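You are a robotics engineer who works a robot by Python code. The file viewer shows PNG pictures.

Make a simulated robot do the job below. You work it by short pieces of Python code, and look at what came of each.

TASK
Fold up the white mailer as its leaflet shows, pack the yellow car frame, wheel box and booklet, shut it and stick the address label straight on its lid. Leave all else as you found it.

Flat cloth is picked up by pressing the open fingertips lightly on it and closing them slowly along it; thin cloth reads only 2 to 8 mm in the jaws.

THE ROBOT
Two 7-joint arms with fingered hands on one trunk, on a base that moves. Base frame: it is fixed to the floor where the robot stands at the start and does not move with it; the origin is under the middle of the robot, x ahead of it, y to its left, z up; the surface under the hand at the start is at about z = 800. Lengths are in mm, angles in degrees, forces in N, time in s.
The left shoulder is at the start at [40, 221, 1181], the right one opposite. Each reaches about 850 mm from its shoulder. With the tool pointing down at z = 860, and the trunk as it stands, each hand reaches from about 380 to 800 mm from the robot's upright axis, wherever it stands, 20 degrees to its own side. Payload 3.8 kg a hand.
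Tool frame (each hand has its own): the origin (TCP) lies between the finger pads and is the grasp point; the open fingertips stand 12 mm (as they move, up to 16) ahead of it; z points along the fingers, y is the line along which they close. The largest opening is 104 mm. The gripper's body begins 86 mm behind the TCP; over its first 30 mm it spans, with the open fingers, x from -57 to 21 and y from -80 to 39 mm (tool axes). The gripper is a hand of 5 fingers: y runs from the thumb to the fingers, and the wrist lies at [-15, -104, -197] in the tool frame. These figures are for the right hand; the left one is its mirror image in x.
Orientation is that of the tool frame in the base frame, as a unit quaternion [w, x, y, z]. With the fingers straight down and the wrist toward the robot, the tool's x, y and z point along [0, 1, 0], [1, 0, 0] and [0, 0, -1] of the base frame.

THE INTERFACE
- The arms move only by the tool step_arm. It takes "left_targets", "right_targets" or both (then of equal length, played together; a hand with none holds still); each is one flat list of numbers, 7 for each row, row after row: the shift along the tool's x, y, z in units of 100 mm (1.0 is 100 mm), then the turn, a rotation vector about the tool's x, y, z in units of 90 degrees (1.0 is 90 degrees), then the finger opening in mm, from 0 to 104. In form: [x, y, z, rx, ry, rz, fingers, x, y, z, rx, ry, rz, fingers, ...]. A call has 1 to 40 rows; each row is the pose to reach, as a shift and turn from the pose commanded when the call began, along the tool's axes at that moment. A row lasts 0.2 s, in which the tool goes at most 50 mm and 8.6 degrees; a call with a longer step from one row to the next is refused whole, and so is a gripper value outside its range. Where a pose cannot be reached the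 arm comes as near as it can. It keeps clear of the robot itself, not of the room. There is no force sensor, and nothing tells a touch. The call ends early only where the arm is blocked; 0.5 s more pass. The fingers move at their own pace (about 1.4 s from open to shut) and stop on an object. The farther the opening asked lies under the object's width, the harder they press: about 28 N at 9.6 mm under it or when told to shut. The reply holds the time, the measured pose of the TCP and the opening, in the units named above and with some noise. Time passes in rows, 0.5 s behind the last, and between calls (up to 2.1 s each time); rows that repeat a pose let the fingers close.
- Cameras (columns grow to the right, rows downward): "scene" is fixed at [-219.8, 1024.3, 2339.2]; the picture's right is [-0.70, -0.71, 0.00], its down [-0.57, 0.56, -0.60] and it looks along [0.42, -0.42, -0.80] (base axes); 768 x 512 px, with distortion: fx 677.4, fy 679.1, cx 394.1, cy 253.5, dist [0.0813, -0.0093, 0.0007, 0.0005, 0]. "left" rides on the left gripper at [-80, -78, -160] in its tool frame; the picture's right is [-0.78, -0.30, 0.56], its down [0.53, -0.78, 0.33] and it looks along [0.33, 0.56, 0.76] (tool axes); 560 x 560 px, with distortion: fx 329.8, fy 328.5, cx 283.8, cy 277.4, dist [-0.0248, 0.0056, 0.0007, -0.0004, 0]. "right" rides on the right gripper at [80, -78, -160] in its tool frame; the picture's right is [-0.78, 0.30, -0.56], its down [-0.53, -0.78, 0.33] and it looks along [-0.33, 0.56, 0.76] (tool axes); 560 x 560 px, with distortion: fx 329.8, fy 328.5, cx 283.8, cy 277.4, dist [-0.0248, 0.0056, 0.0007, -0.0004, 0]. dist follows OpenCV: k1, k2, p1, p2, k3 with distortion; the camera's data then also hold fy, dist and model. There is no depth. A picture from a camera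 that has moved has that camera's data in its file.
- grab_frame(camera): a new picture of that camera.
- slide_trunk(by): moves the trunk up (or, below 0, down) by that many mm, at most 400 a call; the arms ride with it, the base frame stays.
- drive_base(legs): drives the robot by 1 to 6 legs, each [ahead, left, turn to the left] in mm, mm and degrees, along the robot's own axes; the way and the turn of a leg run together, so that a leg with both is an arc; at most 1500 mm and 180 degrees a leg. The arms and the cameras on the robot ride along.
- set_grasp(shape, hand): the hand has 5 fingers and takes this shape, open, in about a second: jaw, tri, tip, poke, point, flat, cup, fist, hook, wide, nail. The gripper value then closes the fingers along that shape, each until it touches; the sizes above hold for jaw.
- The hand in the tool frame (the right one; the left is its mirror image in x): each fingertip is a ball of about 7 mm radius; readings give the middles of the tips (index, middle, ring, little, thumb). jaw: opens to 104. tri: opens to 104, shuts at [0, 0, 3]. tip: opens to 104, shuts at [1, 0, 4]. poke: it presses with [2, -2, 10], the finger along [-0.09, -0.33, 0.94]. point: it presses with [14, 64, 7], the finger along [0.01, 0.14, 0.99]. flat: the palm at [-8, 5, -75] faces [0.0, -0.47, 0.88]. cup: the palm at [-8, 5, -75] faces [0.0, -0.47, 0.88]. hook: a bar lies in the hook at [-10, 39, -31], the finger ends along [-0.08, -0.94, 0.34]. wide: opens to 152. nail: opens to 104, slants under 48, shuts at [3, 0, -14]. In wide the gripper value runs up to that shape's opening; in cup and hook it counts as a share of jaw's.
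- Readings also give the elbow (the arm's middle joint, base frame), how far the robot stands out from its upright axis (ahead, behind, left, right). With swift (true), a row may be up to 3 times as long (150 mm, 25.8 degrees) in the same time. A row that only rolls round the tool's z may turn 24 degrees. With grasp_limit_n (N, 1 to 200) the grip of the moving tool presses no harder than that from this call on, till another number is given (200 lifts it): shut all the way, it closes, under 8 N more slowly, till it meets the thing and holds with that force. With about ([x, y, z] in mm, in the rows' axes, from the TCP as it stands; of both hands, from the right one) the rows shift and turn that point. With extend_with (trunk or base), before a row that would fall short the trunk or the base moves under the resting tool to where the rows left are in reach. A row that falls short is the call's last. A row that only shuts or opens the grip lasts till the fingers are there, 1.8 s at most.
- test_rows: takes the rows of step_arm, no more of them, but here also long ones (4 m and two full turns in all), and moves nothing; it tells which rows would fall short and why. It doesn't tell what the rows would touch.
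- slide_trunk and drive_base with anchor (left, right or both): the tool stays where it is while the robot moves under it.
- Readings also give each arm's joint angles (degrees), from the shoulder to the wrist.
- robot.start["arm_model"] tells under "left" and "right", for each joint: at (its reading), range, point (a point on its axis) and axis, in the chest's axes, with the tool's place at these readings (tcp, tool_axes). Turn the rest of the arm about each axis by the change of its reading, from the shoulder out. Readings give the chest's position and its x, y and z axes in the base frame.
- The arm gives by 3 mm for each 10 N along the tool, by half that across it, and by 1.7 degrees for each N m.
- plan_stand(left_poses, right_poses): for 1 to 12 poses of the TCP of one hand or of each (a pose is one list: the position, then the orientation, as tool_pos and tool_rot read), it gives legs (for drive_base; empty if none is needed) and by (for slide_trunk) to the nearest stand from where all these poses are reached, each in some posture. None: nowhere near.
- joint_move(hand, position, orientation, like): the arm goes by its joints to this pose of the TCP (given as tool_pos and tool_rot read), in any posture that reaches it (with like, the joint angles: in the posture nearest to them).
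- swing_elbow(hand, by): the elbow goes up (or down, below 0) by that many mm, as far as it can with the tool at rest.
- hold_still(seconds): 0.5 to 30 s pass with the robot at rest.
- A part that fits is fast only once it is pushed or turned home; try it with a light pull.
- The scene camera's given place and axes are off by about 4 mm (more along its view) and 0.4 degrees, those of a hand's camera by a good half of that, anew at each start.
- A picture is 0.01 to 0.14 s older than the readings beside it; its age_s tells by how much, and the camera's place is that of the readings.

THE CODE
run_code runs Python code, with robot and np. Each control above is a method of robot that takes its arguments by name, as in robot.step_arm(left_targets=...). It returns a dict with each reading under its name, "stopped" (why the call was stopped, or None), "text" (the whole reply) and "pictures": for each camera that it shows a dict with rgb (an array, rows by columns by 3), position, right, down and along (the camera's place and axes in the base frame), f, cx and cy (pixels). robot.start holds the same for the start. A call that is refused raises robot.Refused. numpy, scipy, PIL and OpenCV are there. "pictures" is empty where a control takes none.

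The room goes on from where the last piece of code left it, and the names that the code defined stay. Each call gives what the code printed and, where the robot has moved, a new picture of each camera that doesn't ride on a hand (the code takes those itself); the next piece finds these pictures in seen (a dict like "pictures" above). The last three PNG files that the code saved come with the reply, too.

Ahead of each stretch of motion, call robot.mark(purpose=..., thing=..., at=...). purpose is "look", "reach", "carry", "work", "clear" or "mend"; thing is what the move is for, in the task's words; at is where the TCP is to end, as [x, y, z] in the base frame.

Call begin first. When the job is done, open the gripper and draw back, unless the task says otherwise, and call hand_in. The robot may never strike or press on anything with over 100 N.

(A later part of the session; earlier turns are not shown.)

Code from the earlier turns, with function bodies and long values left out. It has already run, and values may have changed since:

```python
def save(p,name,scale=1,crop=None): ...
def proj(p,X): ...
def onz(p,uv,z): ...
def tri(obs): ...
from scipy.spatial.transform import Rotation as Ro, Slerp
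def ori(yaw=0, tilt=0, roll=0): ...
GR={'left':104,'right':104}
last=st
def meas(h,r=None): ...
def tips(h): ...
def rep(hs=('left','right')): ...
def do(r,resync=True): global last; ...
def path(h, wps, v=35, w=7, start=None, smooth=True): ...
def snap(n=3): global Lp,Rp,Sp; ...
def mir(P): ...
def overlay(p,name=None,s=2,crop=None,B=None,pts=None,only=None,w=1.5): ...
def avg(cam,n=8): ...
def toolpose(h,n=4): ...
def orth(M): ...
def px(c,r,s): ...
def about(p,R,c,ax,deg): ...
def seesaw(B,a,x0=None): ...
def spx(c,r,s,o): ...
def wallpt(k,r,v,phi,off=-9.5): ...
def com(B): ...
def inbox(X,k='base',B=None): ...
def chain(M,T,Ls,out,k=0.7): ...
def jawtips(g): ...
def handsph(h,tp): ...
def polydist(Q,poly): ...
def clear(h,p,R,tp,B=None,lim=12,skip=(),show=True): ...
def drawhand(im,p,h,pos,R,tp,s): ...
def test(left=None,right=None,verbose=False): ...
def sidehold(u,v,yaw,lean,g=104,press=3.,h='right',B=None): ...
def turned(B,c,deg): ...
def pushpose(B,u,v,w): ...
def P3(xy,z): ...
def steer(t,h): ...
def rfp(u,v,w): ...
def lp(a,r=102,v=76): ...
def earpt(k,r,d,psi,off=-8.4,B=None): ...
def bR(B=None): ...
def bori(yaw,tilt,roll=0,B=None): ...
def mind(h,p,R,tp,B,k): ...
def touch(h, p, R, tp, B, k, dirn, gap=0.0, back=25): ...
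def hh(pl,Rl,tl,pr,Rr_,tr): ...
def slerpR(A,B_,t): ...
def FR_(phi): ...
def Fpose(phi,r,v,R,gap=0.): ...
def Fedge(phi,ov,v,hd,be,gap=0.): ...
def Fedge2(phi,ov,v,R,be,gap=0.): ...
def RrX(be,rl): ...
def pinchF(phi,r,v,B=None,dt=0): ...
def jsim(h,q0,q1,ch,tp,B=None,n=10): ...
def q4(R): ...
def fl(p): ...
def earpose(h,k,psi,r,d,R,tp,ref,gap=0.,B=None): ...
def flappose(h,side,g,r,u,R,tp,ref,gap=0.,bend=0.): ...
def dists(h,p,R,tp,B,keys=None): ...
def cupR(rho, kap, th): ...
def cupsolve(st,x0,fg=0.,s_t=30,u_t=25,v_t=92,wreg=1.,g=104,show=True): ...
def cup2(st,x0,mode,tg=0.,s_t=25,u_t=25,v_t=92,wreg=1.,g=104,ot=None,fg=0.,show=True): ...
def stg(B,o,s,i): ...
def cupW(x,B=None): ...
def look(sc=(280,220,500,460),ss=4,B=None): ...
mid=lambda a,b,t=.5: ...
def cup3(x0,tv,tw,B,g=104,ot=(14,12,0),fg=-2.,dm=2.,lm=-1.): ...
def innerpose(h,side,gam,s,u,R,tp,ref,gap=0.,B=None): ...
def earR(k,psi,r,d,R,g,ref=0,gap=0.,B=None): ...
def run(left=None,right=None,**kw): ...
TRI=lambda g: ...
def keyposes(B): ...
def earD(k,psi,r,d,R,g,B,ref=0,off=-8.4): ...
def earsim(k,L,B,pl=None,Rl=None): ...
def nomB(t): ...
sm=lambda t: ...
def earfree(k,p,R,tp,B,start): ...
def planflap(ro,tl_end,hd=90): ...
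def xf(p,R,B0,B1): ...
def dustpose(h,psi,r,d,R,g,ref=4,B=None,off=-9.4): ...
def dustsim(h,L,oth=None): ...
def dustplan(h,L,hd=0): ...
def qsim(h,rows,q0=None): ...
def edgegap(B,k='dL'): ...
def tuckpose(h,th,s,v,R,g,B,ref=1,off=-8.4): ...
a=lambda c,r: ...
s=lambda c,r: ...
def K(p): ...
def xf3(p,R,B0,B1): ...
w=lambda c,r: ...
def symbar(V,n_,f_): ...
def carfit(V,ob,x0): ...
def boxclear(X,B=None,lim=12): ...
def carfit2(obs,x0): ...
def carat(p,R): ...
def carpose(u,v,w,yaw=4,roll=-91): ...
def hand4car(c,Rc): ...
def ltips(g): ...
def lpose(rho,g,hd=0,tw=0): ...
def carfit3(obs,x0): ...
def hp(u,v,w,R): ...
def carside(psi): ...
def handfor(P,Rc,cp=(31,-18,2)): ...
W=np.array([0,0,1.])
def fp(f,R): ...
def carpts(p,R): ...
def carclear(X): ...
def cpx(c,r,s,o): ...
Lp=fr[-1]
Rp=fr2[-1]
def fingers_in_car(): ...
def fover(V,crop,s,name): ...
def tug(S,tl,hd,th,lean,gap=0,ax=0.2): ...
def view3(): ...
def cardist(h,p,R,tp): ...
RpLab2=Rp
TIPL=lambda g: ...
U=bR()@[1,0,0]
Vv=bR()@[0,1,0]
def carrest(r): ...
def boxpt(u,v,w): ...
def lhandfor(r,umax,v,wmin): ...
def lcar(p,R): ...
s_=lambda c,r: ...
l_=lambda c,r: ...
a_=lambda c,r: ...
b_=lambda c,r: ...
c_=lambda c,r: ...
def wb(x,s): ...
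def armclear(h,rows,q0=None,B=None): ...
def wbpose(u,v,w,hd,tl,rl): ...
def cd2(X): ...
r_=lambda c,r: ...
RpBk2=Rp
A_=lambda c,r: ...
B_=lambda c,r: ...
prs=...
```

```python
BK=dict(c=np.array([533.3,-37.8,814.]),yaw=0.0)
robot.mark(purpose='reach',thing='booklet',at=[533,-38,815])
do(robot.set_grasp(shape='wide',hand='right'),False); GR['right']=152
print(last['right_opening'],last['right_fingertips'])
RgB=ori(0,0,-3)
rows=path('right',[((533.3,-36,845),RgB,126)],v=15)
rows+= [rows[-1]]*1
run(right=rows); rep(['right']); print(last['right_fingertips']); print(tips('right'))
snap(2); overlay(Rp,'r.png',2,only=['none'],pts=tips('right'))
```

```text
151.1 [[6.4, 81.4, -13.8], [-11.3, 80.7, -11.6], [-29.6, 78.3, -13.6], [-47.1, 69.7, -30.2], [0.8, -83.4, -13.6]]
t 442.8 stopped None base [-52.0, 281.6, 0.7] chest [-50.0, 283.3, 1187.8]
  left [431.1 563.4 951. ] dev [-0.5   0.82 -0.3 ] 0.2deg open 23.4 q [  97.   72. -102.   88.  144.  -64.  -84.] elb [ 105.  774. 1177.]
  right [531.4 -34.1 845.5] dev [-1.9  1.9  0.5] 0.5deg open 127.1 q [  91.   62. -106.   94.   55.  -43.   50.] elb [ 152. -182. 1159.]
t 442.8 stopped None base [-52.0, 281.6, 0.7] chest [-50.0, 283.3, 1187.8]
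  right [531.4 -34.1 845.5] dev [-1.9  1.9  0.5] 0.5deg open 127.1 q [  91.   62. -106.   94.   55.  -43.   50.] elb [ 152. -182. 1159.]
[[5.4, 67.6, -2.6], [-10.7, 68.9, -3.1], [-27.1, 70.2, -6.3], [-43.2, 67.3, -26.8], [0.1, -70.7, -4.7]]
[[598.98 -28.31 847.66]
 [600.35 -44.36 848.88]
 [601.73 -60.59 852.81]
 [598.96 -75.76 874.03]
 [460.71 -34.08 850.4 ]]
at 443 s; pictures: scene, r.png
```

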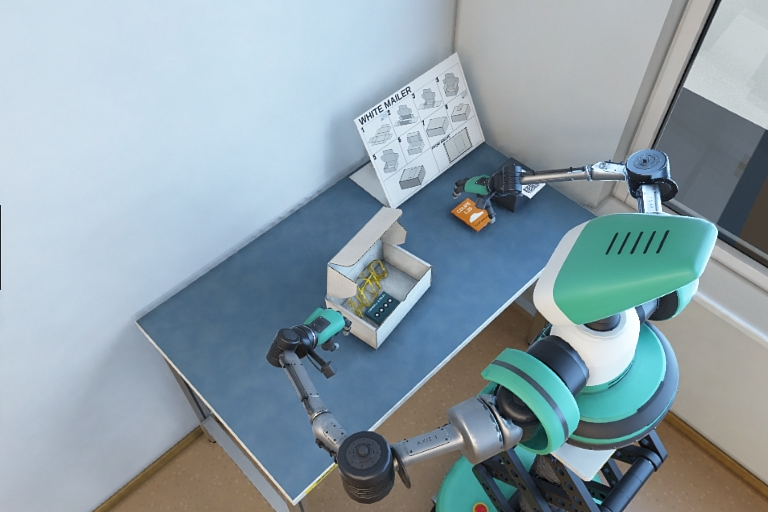

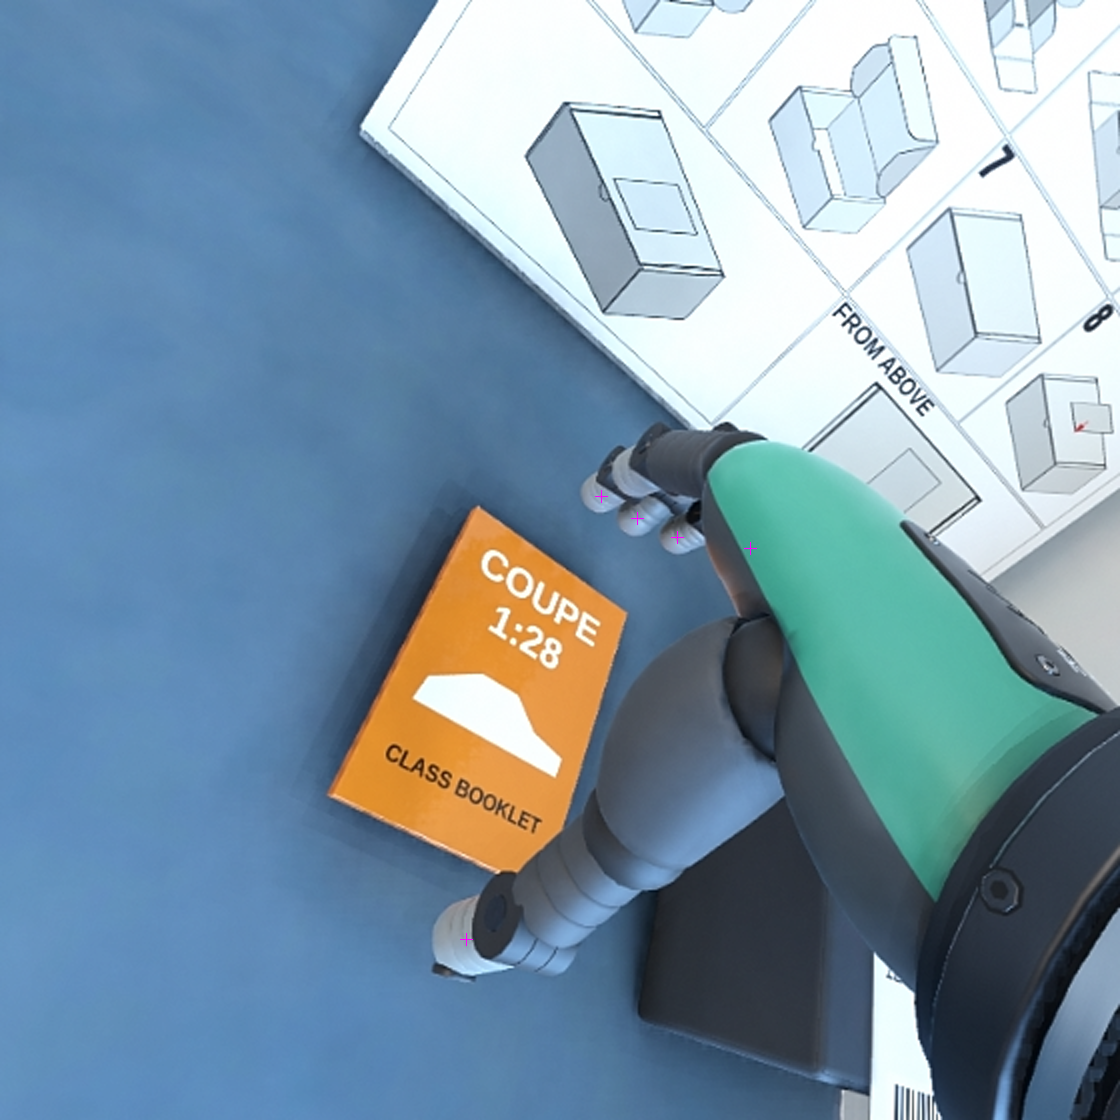

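```python
rows=path('right',[((533.3,-37,816.3),RgB,120)],v=10)
rows+=[rows[-1]]*1
rows+=[(rows[-1][0],RgB,g) for g in (114,108,100,92,92,92)]
run(right=rows,grasp_limit_n=12); rep(['right']); print(last['right_fingertips']); print(tips('right'))
snap(2); overlay(Rp,'r.png',2,only=['none'],pts=tips('right')); save(Lp,'l.png',8,(220,70,340,190))
```

```text
t 446.6 stopped None base [-52.0, 281.6, 0.7] chest [-50.5, 283.6, 1186.7]
  left [430.9 563.5 951. ] dev [-0.7   0.92 -0.3 ] 0.2deg open 23.4 q [  97.   72. -102.   88.  144.  -64.  -84.] elb [ 104.  773. 1176.]
  right [533.1 -35.3 819.1] dev [-0.2  1.7  2.8] 0.4deg open 100.5 q [  90.   60. -109.   91.   53.  -39.   52.] elb [ 159. -177. 1156.]
t 446.6 stopped None base [-52.0, 281.6, 0.7] chest [-50.5, 283.6, 1186.7]
  right [533.1 -35.3 819.1] dev [-0.2  1.7  2.8] 0.4deg open 100.5 q [  90.   60. -109.   91.   53.  -39.   52.] elb [ 159. -177. 1156.]
[[5.9, 59.2, 2.5], [-11.1, 59.0, 3.3], [-26.8, 58.0, -0.2], [-43.4, 53.1, -17.0], [0.1, -56.8, 2.5]]
[[592.27 -29.27 816.24]
 [592.14 -46.29 816.23]
 [591.21 -61.82 820.46]
 [586.41 -77.64 838.03]
 [476.3  -35.56 816.68]]
at 447 s; pictures: scene, r.png, l.png
```

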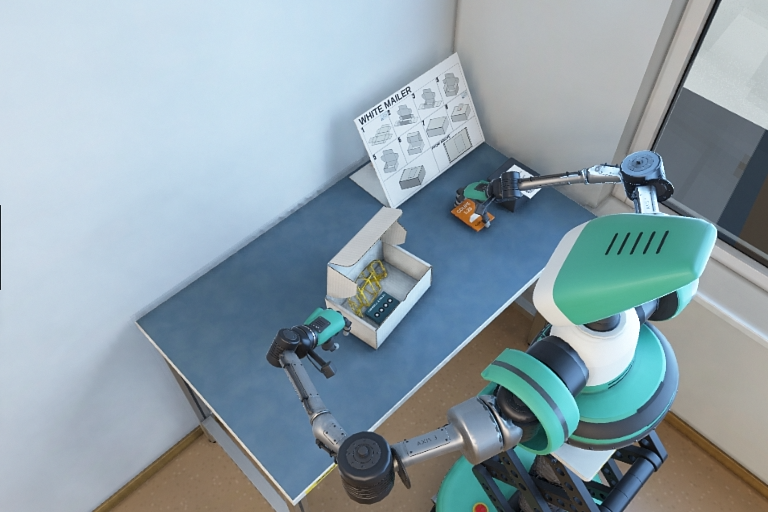

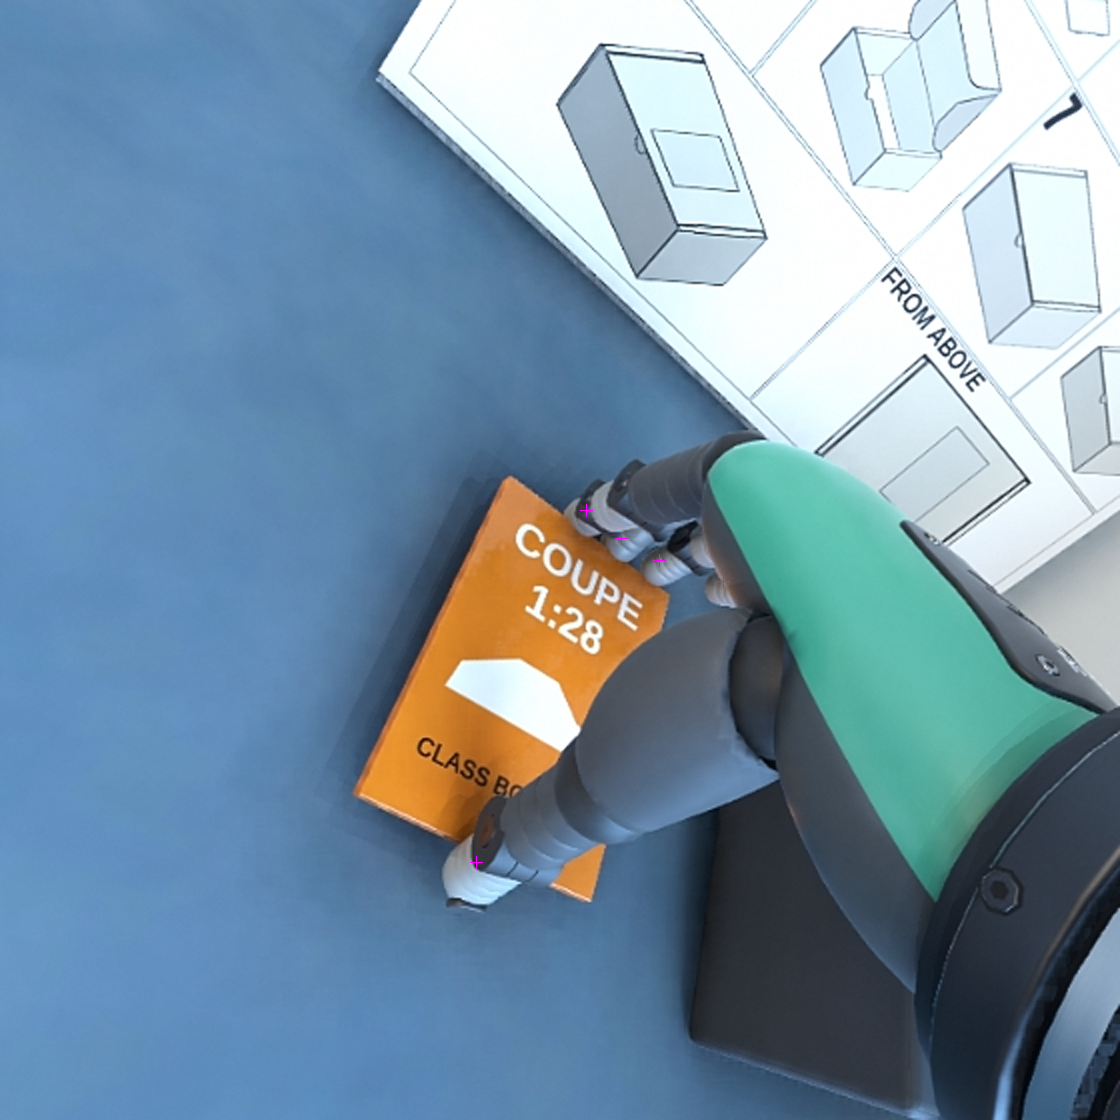

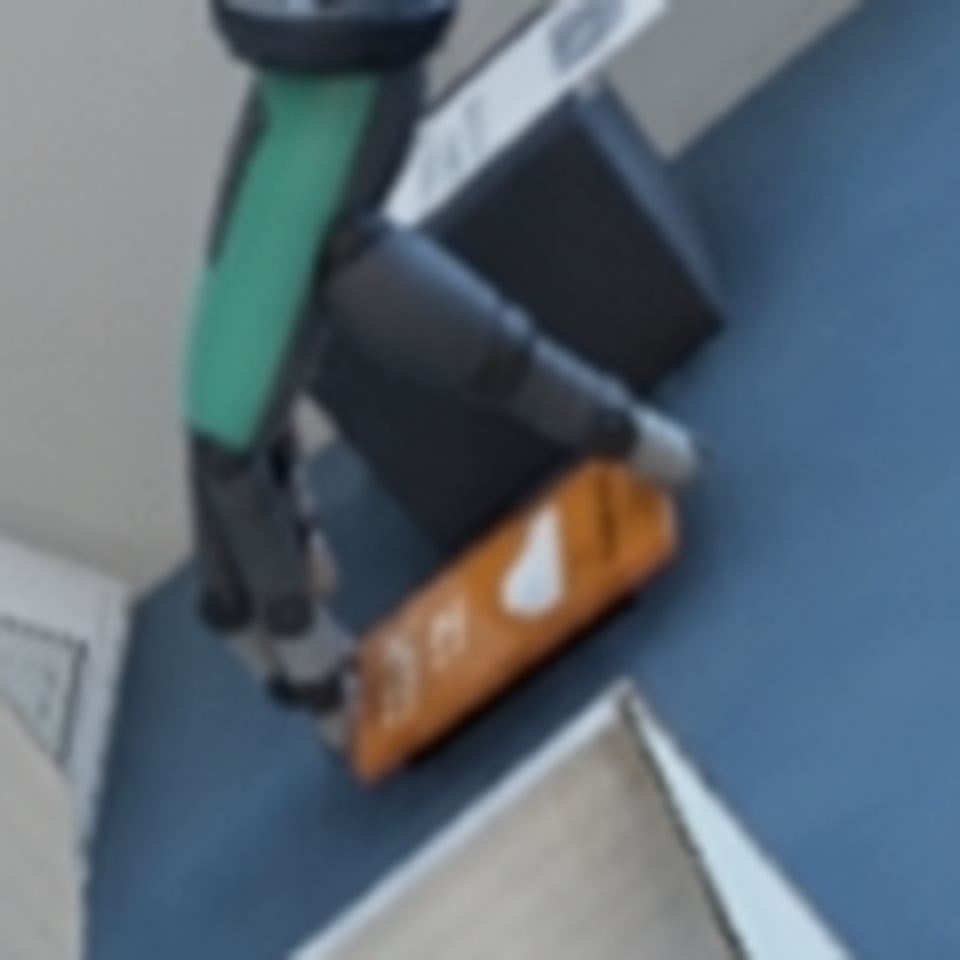

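```python
RpG=Rp
robot.mark(purpose='carry',thing='booklet',at=list(boxpt(-29,14,24)))
rows=path('right',[((533.3,-37,826),RgB,92,5),((533,-35,850),RgB,92,12)],v=10)
run(right=rows); rep(['right']); print(last['right_fingertips']); print(tips('right'))
snap(2); overlay(Rp,'r.png',2,only=['none'],pts=tips('right')); save(Lp,'l.png',8,(220,70,340,190))
```

```text
t 447.9 stopped None base [-52.0, 281.6, 0.7] chest [-50.2, 283.3, 1186.6]
  left [431.1 563.4 951.1] dev [-0.5   0.82 -0.2 ] 0.2deg open 23.4 q [  97.   72. -102.   88.  144.  -64.  -84.] elb [ 104.  773. 1176.]
  right [531.7 -33.3 851.8] dev [-1.3  1.7  1.8] 0.3deg open 100.5 q [  93.   62. -108.   94.   55.  -43.   50.] elb [ 152. -183. 1168.]
t 447.9 stopped None base [-52.0, 281.6, 0.7] chest [-50.2, 283.3, 1186.6]
  right [531.7 -33.3 851.8] dev [-1.3  1.7  1.8] 0.3deg open 100.5 q [  93.   62. -108.   94.   55.  -43.   50.] elb [ 152. -183. 1168.]
[[5.9, 59.2, 2.5], [-11.1, 59.0, 3.3], [-26.8, 58.0, -0.2], [-43.4, 53.1, -17.0], [0.3, -56.3, 1.9]]
[[590.87 -27.28 849.01]
 [590.75 -44.3  849.03]
 [589.81 -59.81 853.28]
 [584.98 -75.61 870.86]
 [475.4  -33.33 849.89]]
at 448 s; pictures: scene, r.png, l.png
```

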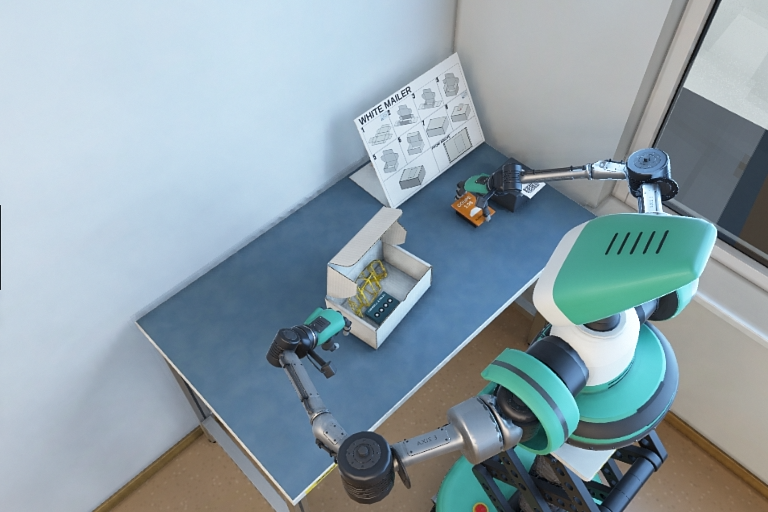

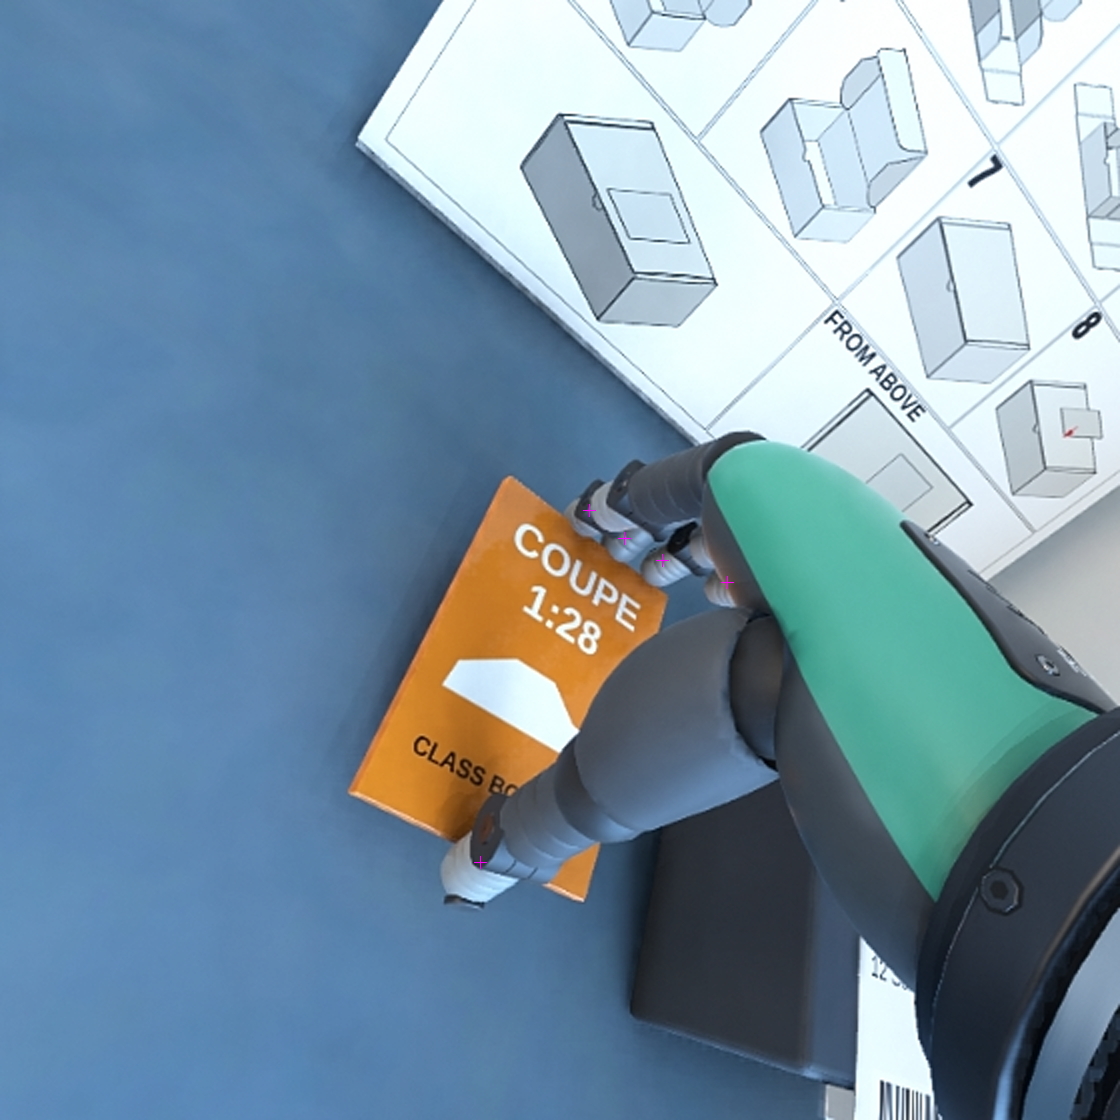

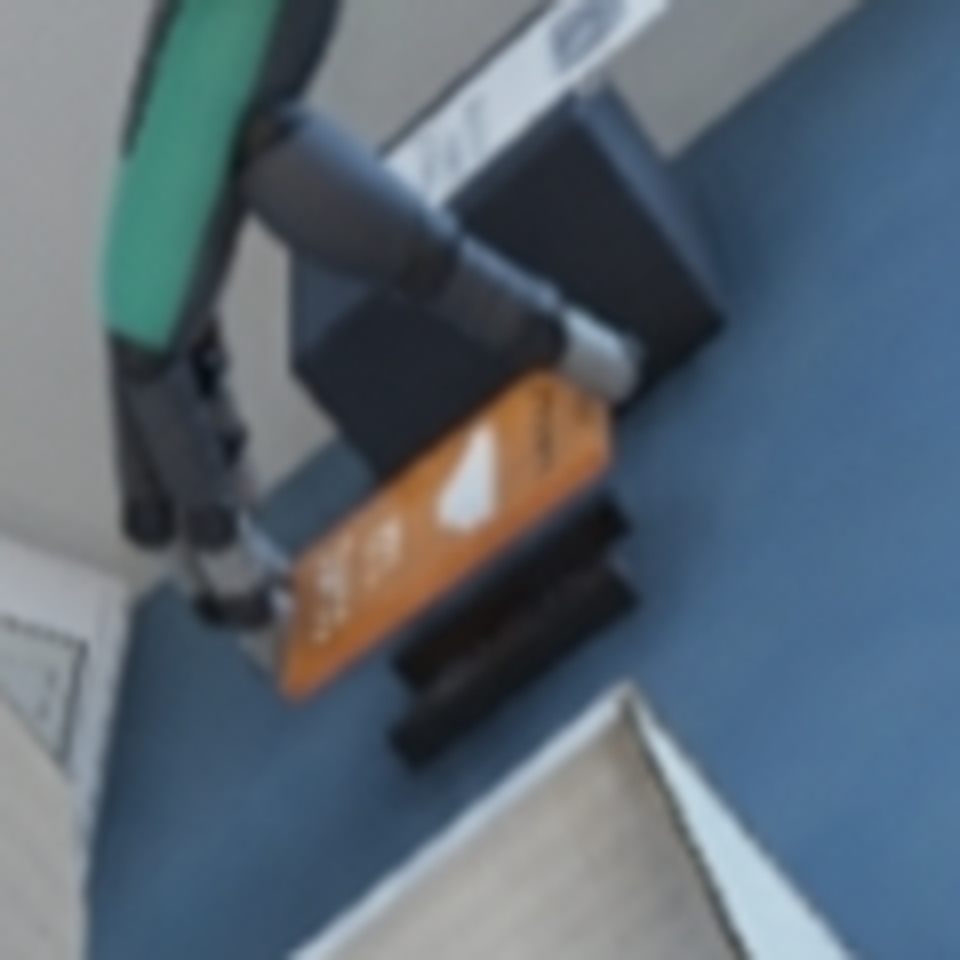

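```python
from scipy.optimize import least_squares
C_=lambda c,r: cpx(c,r,2,(0,0))
uv=np.array([C_(510,476),C_(667,594),C_(585,899),C_(352,791)])
Mb=np.array([[52.5,37,0],[52.5,-37,0],[-52.5,-37,0],[-52.5,37,0]])
f_=lambda x:(proj(Rp,Mb@Ro.from_rotvec(x[3:]).as_matrix().T+x[:3])-uv).ravel()
r_=least_squares(f_,[532,-36,850,0,0,0]);print(r_.x[:3],np.degrees(r_.x[3:]),f_(r_.x).round(1))
Xw=Mb@Ro.from_rotvec(r_.x[3:]).as_matrix().T+r_.x[:3]
p_,R_=meas('right');print(((Xw-p_)@R_).round(1))
# model: top at tool z about +3
c_=np.array([[x,y,z] for x in np.linspace(-52.5,52.5,8) for y in np.linspace(-37,37,6) for z in (0,-4.5)])+[532,-36.3,849]
bkT=(c_-p_)@R_
def bkpose(u,v,w,hd,tl,rl):
    R=bori(hd,tl,rl);X=bkT@R.T;c=X.mean(0);return boxpt(u-c@U,v-c@Vv,w-(X@W).min()),R
def WIDE(g):
    e=(g-101)/2; return [[5.9,59.2+e,2.5-e*.4],[-11.1,59+e,3.3-e*.4],[-26.8,58+e,-.2-e*.4],[-43.4,53.1+e,-17-e*.6],[0.3,-59-e,1.9-e*.4]]
for (u,v,w,hd,tl,rl) in [(-29,14,16,90,-4,-12),(-29,14,16,90,0,-12),(-29,14,16,90,0,-8),(-29,20,16,90,-4,-8),(-31,20,16,90,-4,-6),(-29,20,16,90,-8,-10)]:
    p,R=bkpose(u,v,w,hd,tl,rl);print((u,v,w,hd,tl,rl),inbox(p).round(),carclear(bkT@R.T+p));clear('right',p,R,WIDE(116),lim=20);print(armclear('right',[(p,R,0)],q0=[70,50,-100,60,100,-40,60]))
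```

```text
[530.89 -33.53 846.87] [-0.6  -0.57  0.01] [-0.8 -0.3  0.5  0.3 -0.4  0.2  0.6 -0.1]
[[ 36.7  51.8   3. ]
 [-37.2  51.5   5.8]
 [-36.7 -53.5   6.8]
 [ 37.2 -53.2   4.1]]
(-29, 14, 16, 90, -4, -12) [-33.  14.  32.] {'base': 16, 'F': 13}
{'base': ('index3', 19), 'F': ('thenar', 11)}
[{'dR': 8}]
(-29, 14, 16, 90, 0, -12) [-33.  14.  29.] {'base': 16, 'F': 14}
{'base': ('index3', 20), 'F': ('thenar', 10), 'dR': ('wrist', 15)}
[{'dR': 0}]
(-29, 14, 16, 90, 0, -8) [-32.  14.  26.] {'base': 16, 'F': 14}
{'base': ('index3', 18), 'F': ('thenar', 15), 'dR': ('wrist', 2)}
[{'dR': -13}]
(-29, 20, 16, 90, -4, -8) [-32.  20.  30.] {'base': 16, 'F': 13}
{'base': ('index3', 17), 'F': ('thenar', 16), 'tuck': ('wrist', 19), 'iL': ('middle2', 18), 'dR': ('wrist', 18), 'table': ('index3', 19)}
[{'tuck': 23, 'dR': 0}]
(-31, 20, 16, 90, -4, -6) [-34.  20.  29.] {'base': 16, 'F': 12}
{'base': ('index3', 16), 'F': ('thenar', 16), 'tuck': ('wrist', 17), 'iL': ('middle2', 18), 'dR': ('wrist', 15), 'table': ('index3', 18)}
[{'tuck': 22, 'dR': -4}]
(-29, 20, 16, 90, -8, -10) [-33.  20.  35.] {'base': 16, 'F': 13}
{'base': ('index3', 17), 'F': ('thenar', 15), 'tuck': ('wrist', 19), 'iL': ('middle2', 17), 'table': ('index3', 19)}
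[{'tuck': 16, 'dR': 20}]
at 448 s; pictures: none, as the robot has not moved
```

```python
wp=[((500,20,900),ori(22,0,-6),92,35),((445,110,930),ori(55,0,-12),92,40),(*bkpose(-95,-10,112,82,-2,-16),92,35),(*bkpose(-42,18,100,90,-4,-16),92,25)]
rowsA=path('right',wp,v=35,w=6.5)
wp2=[(*bkpose(-31,18,82,90,-4,-15),92,12),(*bkpose(-31,18,30,90,-4,-14),92,16),(*bkpose(-31,18,11,90,-4,-13),92,8)]
rowsB=path('right',wp2,start=rowsA[-1][:2])
rr=rowsA+rowsB
print(len(rowsA),len(rowsB),qsim('right',rr)[0]);test(right=rr)
ac=armclear('right',rr)
for (p,R,g),a_ in zip(rr,ac): print(inbox(p).round(),carclear(bkT@R.T+p),clear('right',p,R,WIDE(101),lim=18,show=False),a_)
```

```text
18 8 emax 0 mmin 27 dq 8
right 26 rows: every row is in reach
[ -46. -374.   63.] {} {} {}
[ -53. -357.   77.] {} {} {}
[ -60. -341.   91.] {} {} {}
[ -67. -323.  101.] {} {} {}
[ -75. -305.  107.] {} {} {}
[ -82. -286.  113.] {} {} {}
[ -90. -268.  118.] {} {} {}
[ -97. -250.  124.] {} {} {}
[-103. -229.  129.] {} {} {}
[-103. -195.  129.] {} {} {}
[-102. -162.  129.] {} {} {}
[-101. -128.  129.] {} {} {}
[-101.  -94.  129.] {} {} {}
[-100.  -60.  129.] {} {} {}
[-99. -26. 129.] {} {} {}
[-88.  -4. 127.] {} {} {}
[-67.   7. 122.] {'F': 20} {} {}
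[-46.  18. 118.] {'F': 13} {'dL': ('little2', 15)} {}
[-40.  18. 109.] {'F': 11} {'dL': ('little2', 14)} {'tuck': 21}
[-35.  18.  99.] {'F': 14} {'dL': ('ring1', 15)} {'tuck': 12}
[-35.  18.  83.] {'F': 13} {} {'tuck': 10}
[-35.  18.  68.] {'F': 12} {} {'tuck': 12}
[-35.  18.  53.] {'F': 12} {} {'tuck': 19}
[-35.  18.  43.] {'F': 12} {'F': ('thenar', 12)} {'tuck': 25, 'dR': 22}
[-35.  18.  35.] {'base': 18, 'F': 11} {'F': ('thenar', 8)} {'dR': 16}
[-35.  18.  28.] {'base': 11, 'F': 11} {'base': ('index3', 12), 'F': ('thenar', 7), 'table': ('index3', 14)} {'dR': 11}
at 448 s; pictures: scene
```

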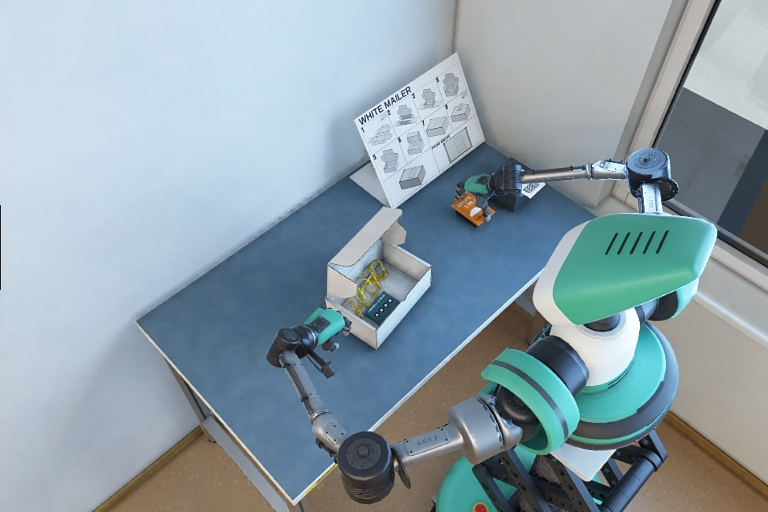

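```python
run(right=rowsA+rowsB[:2]); rep(['right'])
snap(2); overlay(Rp,'r.png',2,only=['F','iL','iR','base']); save(Lp,'l.png',4,(180,120,420,380)); save(Sp,'s.png',5,(300,190,470,360))
```

```text
t 452.4 stopped None base [-52.0, 281.6, 0.7] chest [-48.8, 284.3, 1188.3]
  left [431.3 563.5 950.9] dev [-0.3   0.92 -0.4 ] 0.2deg open 23.4 q [  97.   72. -102.   88.  144.  -64.  -84.] elb [ 105.  776. 1179.]
  right [472.4 371.8 900.2] dev [-0.32  2.07  0.37] 0.3deg open 91.2 q [ 92.  18. -98.  81.  99. -45. -46.] elb [ 279.    5. 1159.]
t 452.4 stopped None base [-52.0, 281.6, 0.7] chest [-48.8, 284.3, 1188.3]
  right [472.4 371.8 900.2] dev [-0.32  2.07  0.37] 0.3deg open 91.2 q [ 92.  18. -98.  81.  99. -45. -46.] elb [ 279.    5. 1159.]
at 452 s; pictures: scene, r.png, l.png, s.png
```

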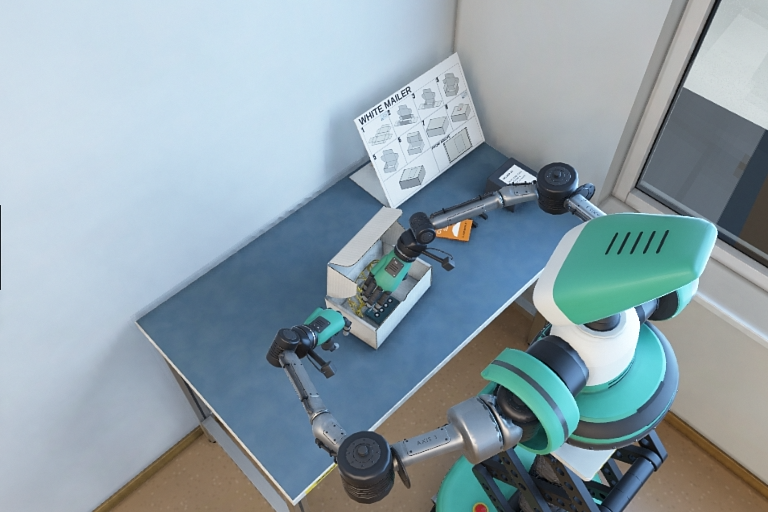

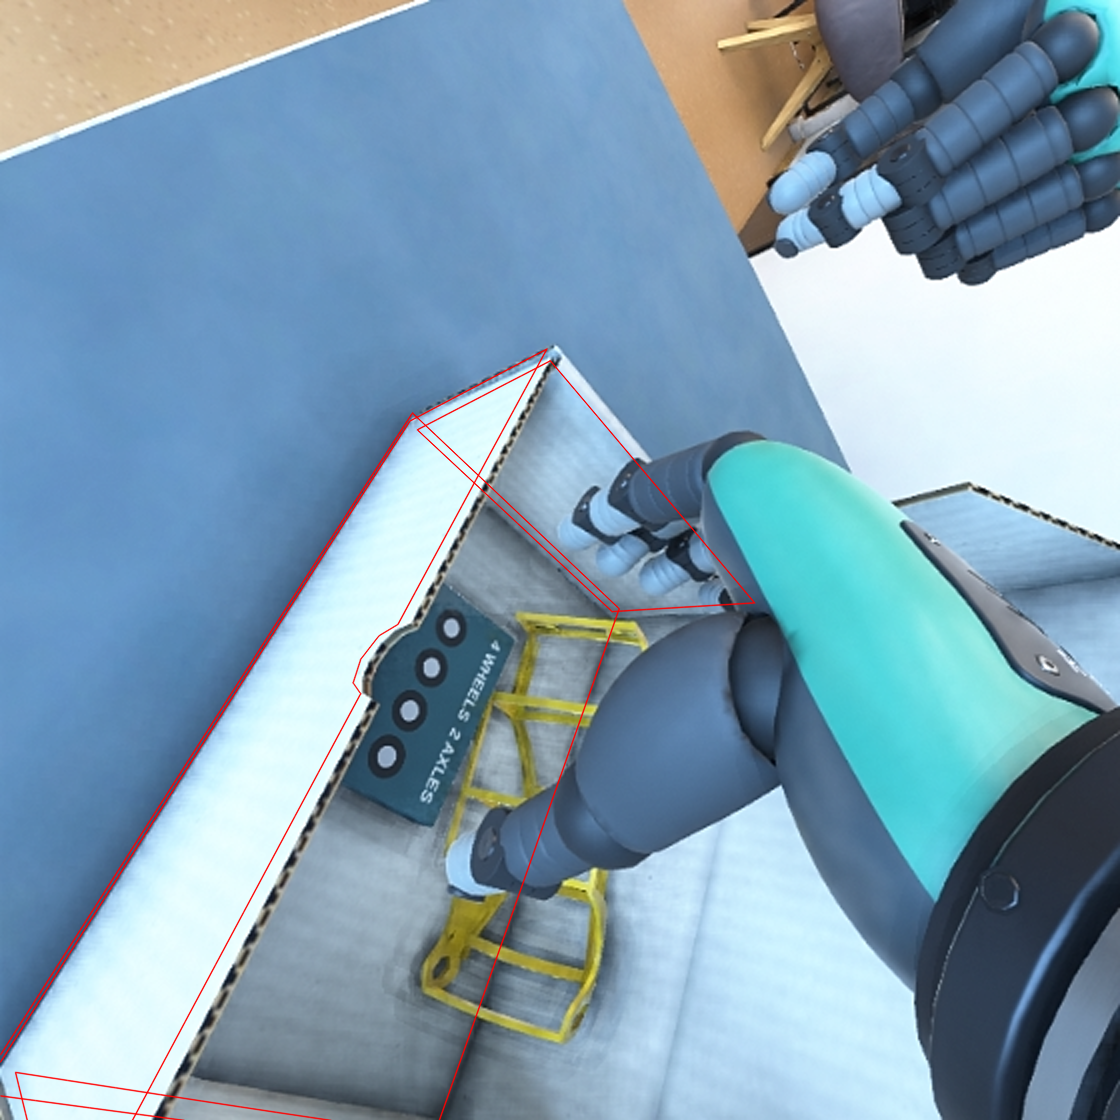

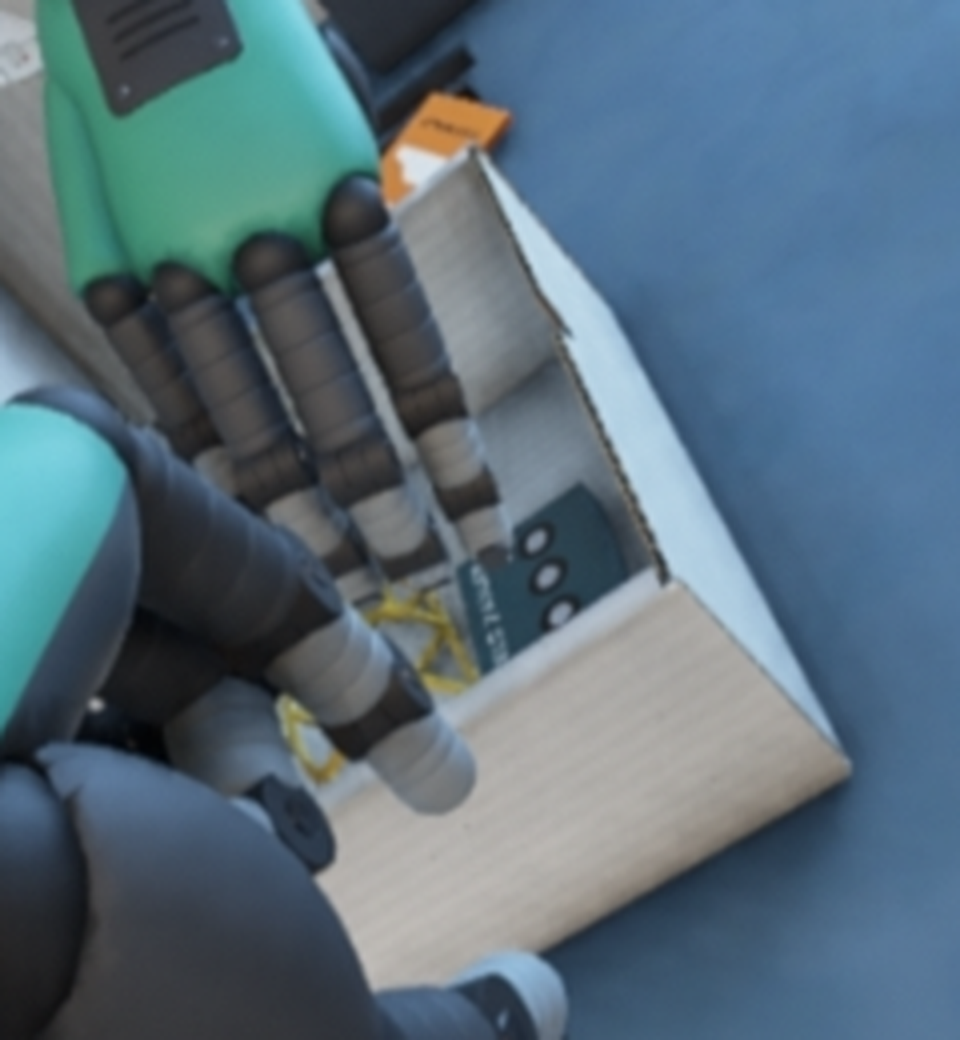

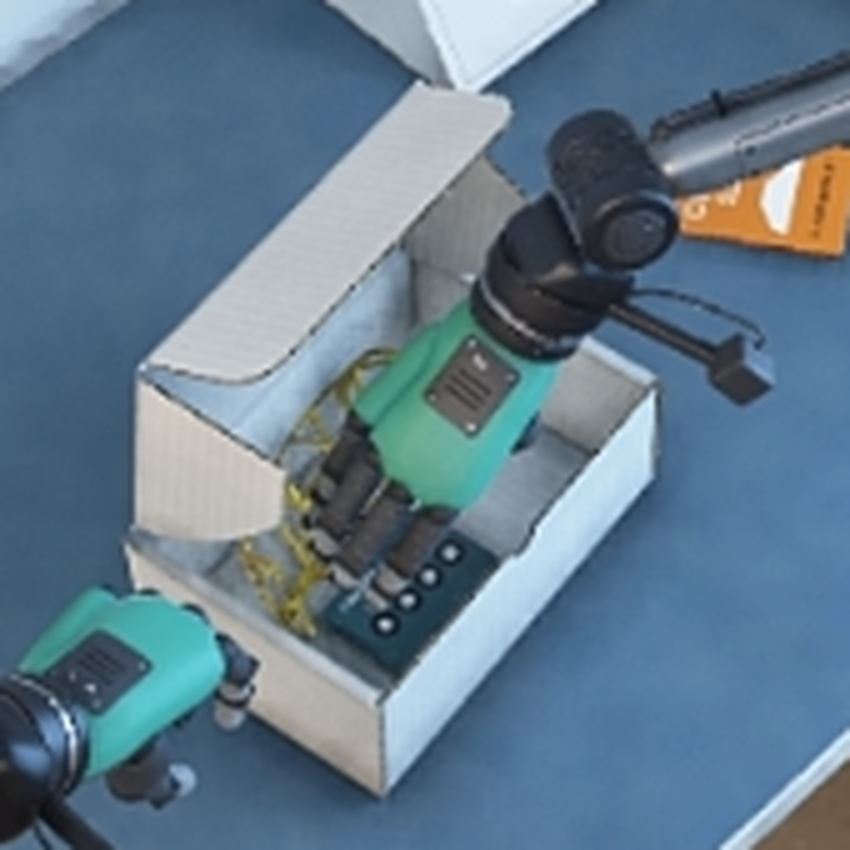

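```python
snap(4); save(Sp,'s.png',10,(420,180,520,270)); save(Lp,'l.png',10,(240,90,340,190))
```

```text
at 452 s; pictures: s.png, l.png
```

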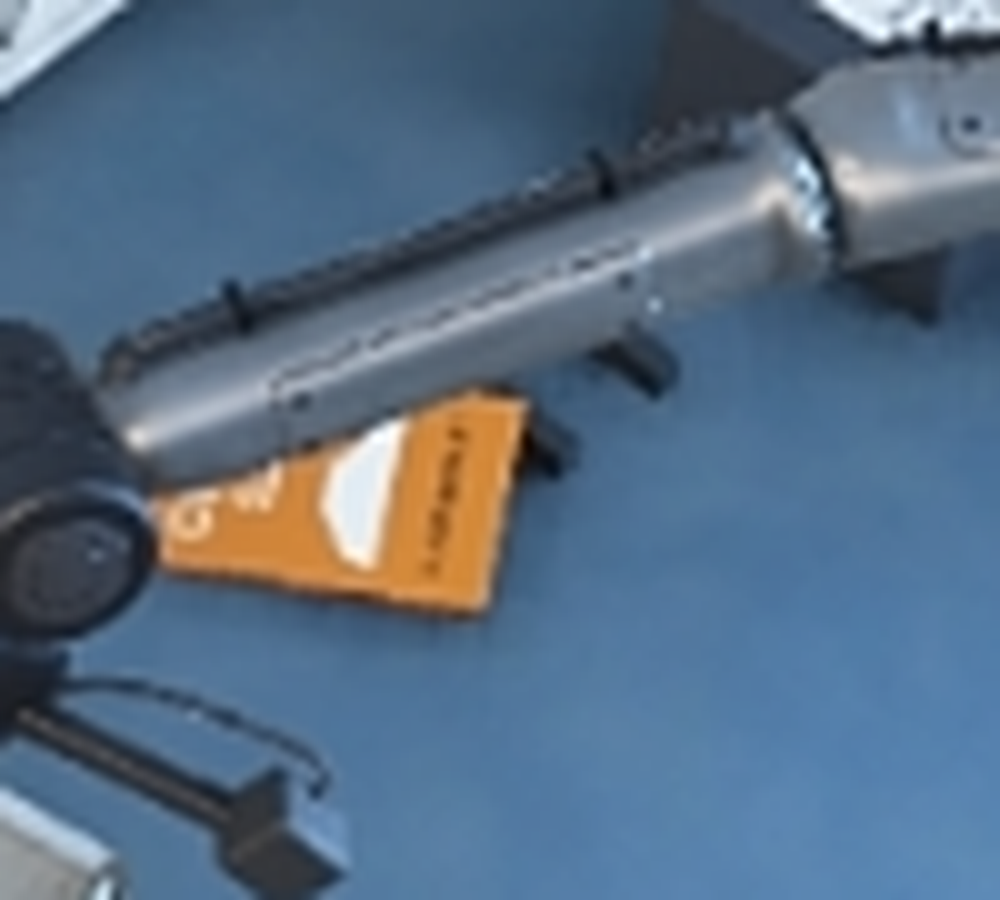

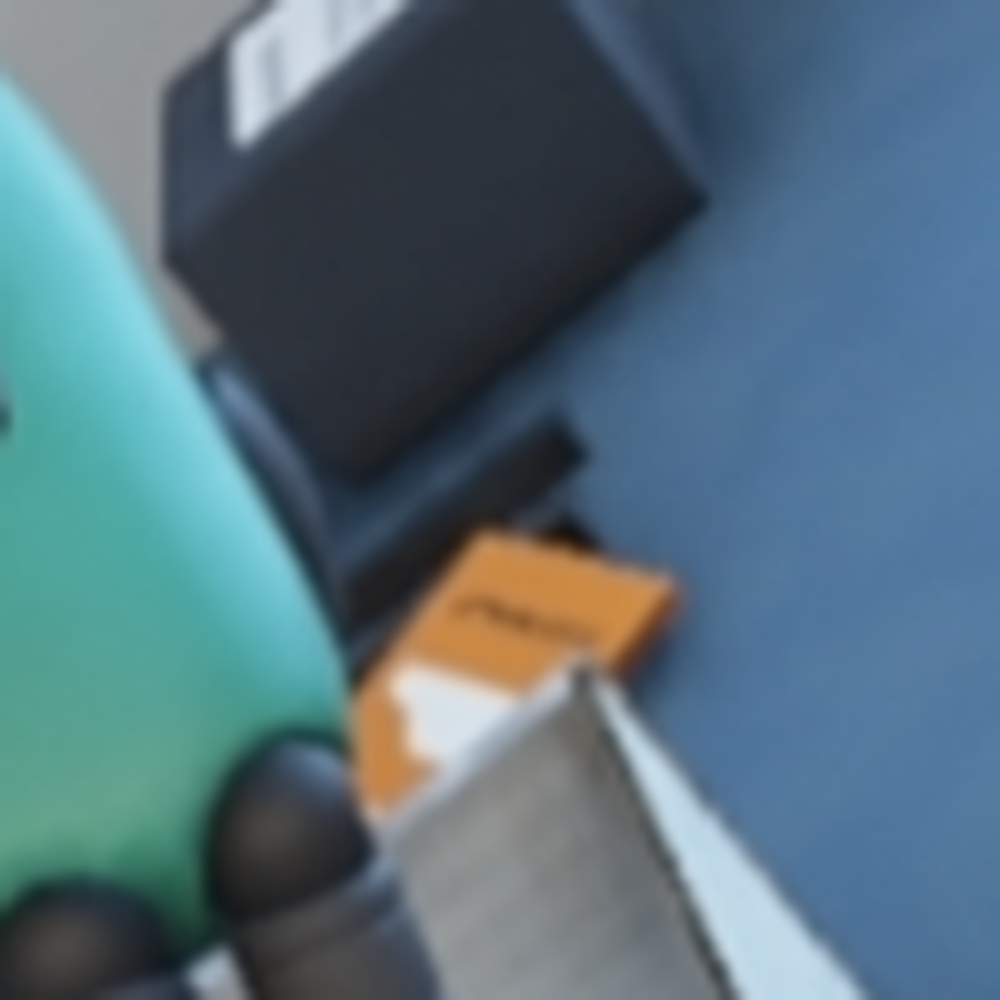

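```python
S_=lambda c,r: cpx(c,r,10,(420,180)); L_=lambda c,r: cpx(c,r,10,(240,90))
print(tri([(Sp,S_(487,608)),(Lp,L_(678,580))]),tri([(Sp,S_(528,403)),(Lp,L_(483,530))]))
print(onz(Sp,[S_(487,608)],810),onz(Sp,[S_(528,403)],817),onz(Sp,[S_(165,565)],804.5))
print('rails',onz(Sp,[S_(548,455),S_(575,440),S_(652,380),S_(675,362)],812))
print('check earlier booklet', proj(Sp,[[481,-0.8,816],[481,-75,816],[585.7,-.8,816]])*2)
```

```text
(array([477.83,  37.81, 806.35]), [0.2, 0.2]) (array([516.91, -21.93, 815.01]), [0.6, 0.6])
[[476.4   40.11 810.  ]] [[515.28 -20.47 817.  ]] [[554.72  91.14 804.5 ]]
rails [[500.6  -13.35 812.  ]
 [498.8  -23.17 812.  ]
 [497.97 -56.31 812.  ]
 [497.74 -66.31 812.  ]]
check earlier booklet [[953.33 460.57]
 [986.91 432.75]
 [899.91 421.06]]
at 452 s; pictures: none, as the robot has not moved
```

```python
robot.mark(purpose='mend',thing='booklet',at=[541,37,850])
RgB=ori(33,0,0)
wp=[(*bkpose(-45,16,104,90,-4,-16),100,16),(*bkpose(-92,-15,112,82,-2,-16),110,35),((455,130,925),ori(58,0,-10),124,45),((525,50,885),ori(38,0,-2),124,35),((541,36.6,852),RgB,124,20)]
rr=path('right',wp,v=35,w=7)
print(len(rr),qsim('right',rr)[0]);ok=test(right=rr)
ac=armclear('right',rr)
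for (p,R,g),a_ in zip(rr,ac):
    c=clear('right',p,R,WIDE(g),lim=14,show=False)
    if c or a_: print(inbox(p).round(),c,a_)
if ok:
    run(right=rr); rep(['right']); snap(3); overlay(Rp,'r.png',2,only=['none'],pts=tips('right')); save(Sp,'s.png',10,(420,180,520,270)); save(Lp,'l.png',10,(240,90,340,190))
```

```text
14 emax 0 mmin 31 dq 11
right 14 rows: every row is in reach
[-43.  17. 112.] {} {'tuck': 25}
t 455.7 stopped None base [-52.0, 281.6, 0.7] chest [-48.9, 284.0, 1187.8]
  left [431.2 563.3 951.3] dev [-0.4   0.72  0.  ] 0.2deg open 23.4 q [  97.   72. -102.   88.  144.  -64.  -84.] elb [ 105.  776. 1179.]
  right [540.3  38.1 854.4] dev [-0.7  1.5  2.4] 0.3deg open 119.0 q [  94.   56. -109.   86.   93.  -33.   -4.] elb [ 180. -159. 1165.]
t 455.7 stopped None base [-52.0, 281.6, 0.7] chest [-48.9, 284.0, 1187.8]
  right [540.3  38.1 854.4] dev [-0.7  1.5  2.4] 0.3deg open 119.0 q [  94.   56. -109.   86.   93.  -33.   -4.] elb [ 180. -159. 1165.]
at 456 s; pictures: scene, r.png, s.png, l.png
```

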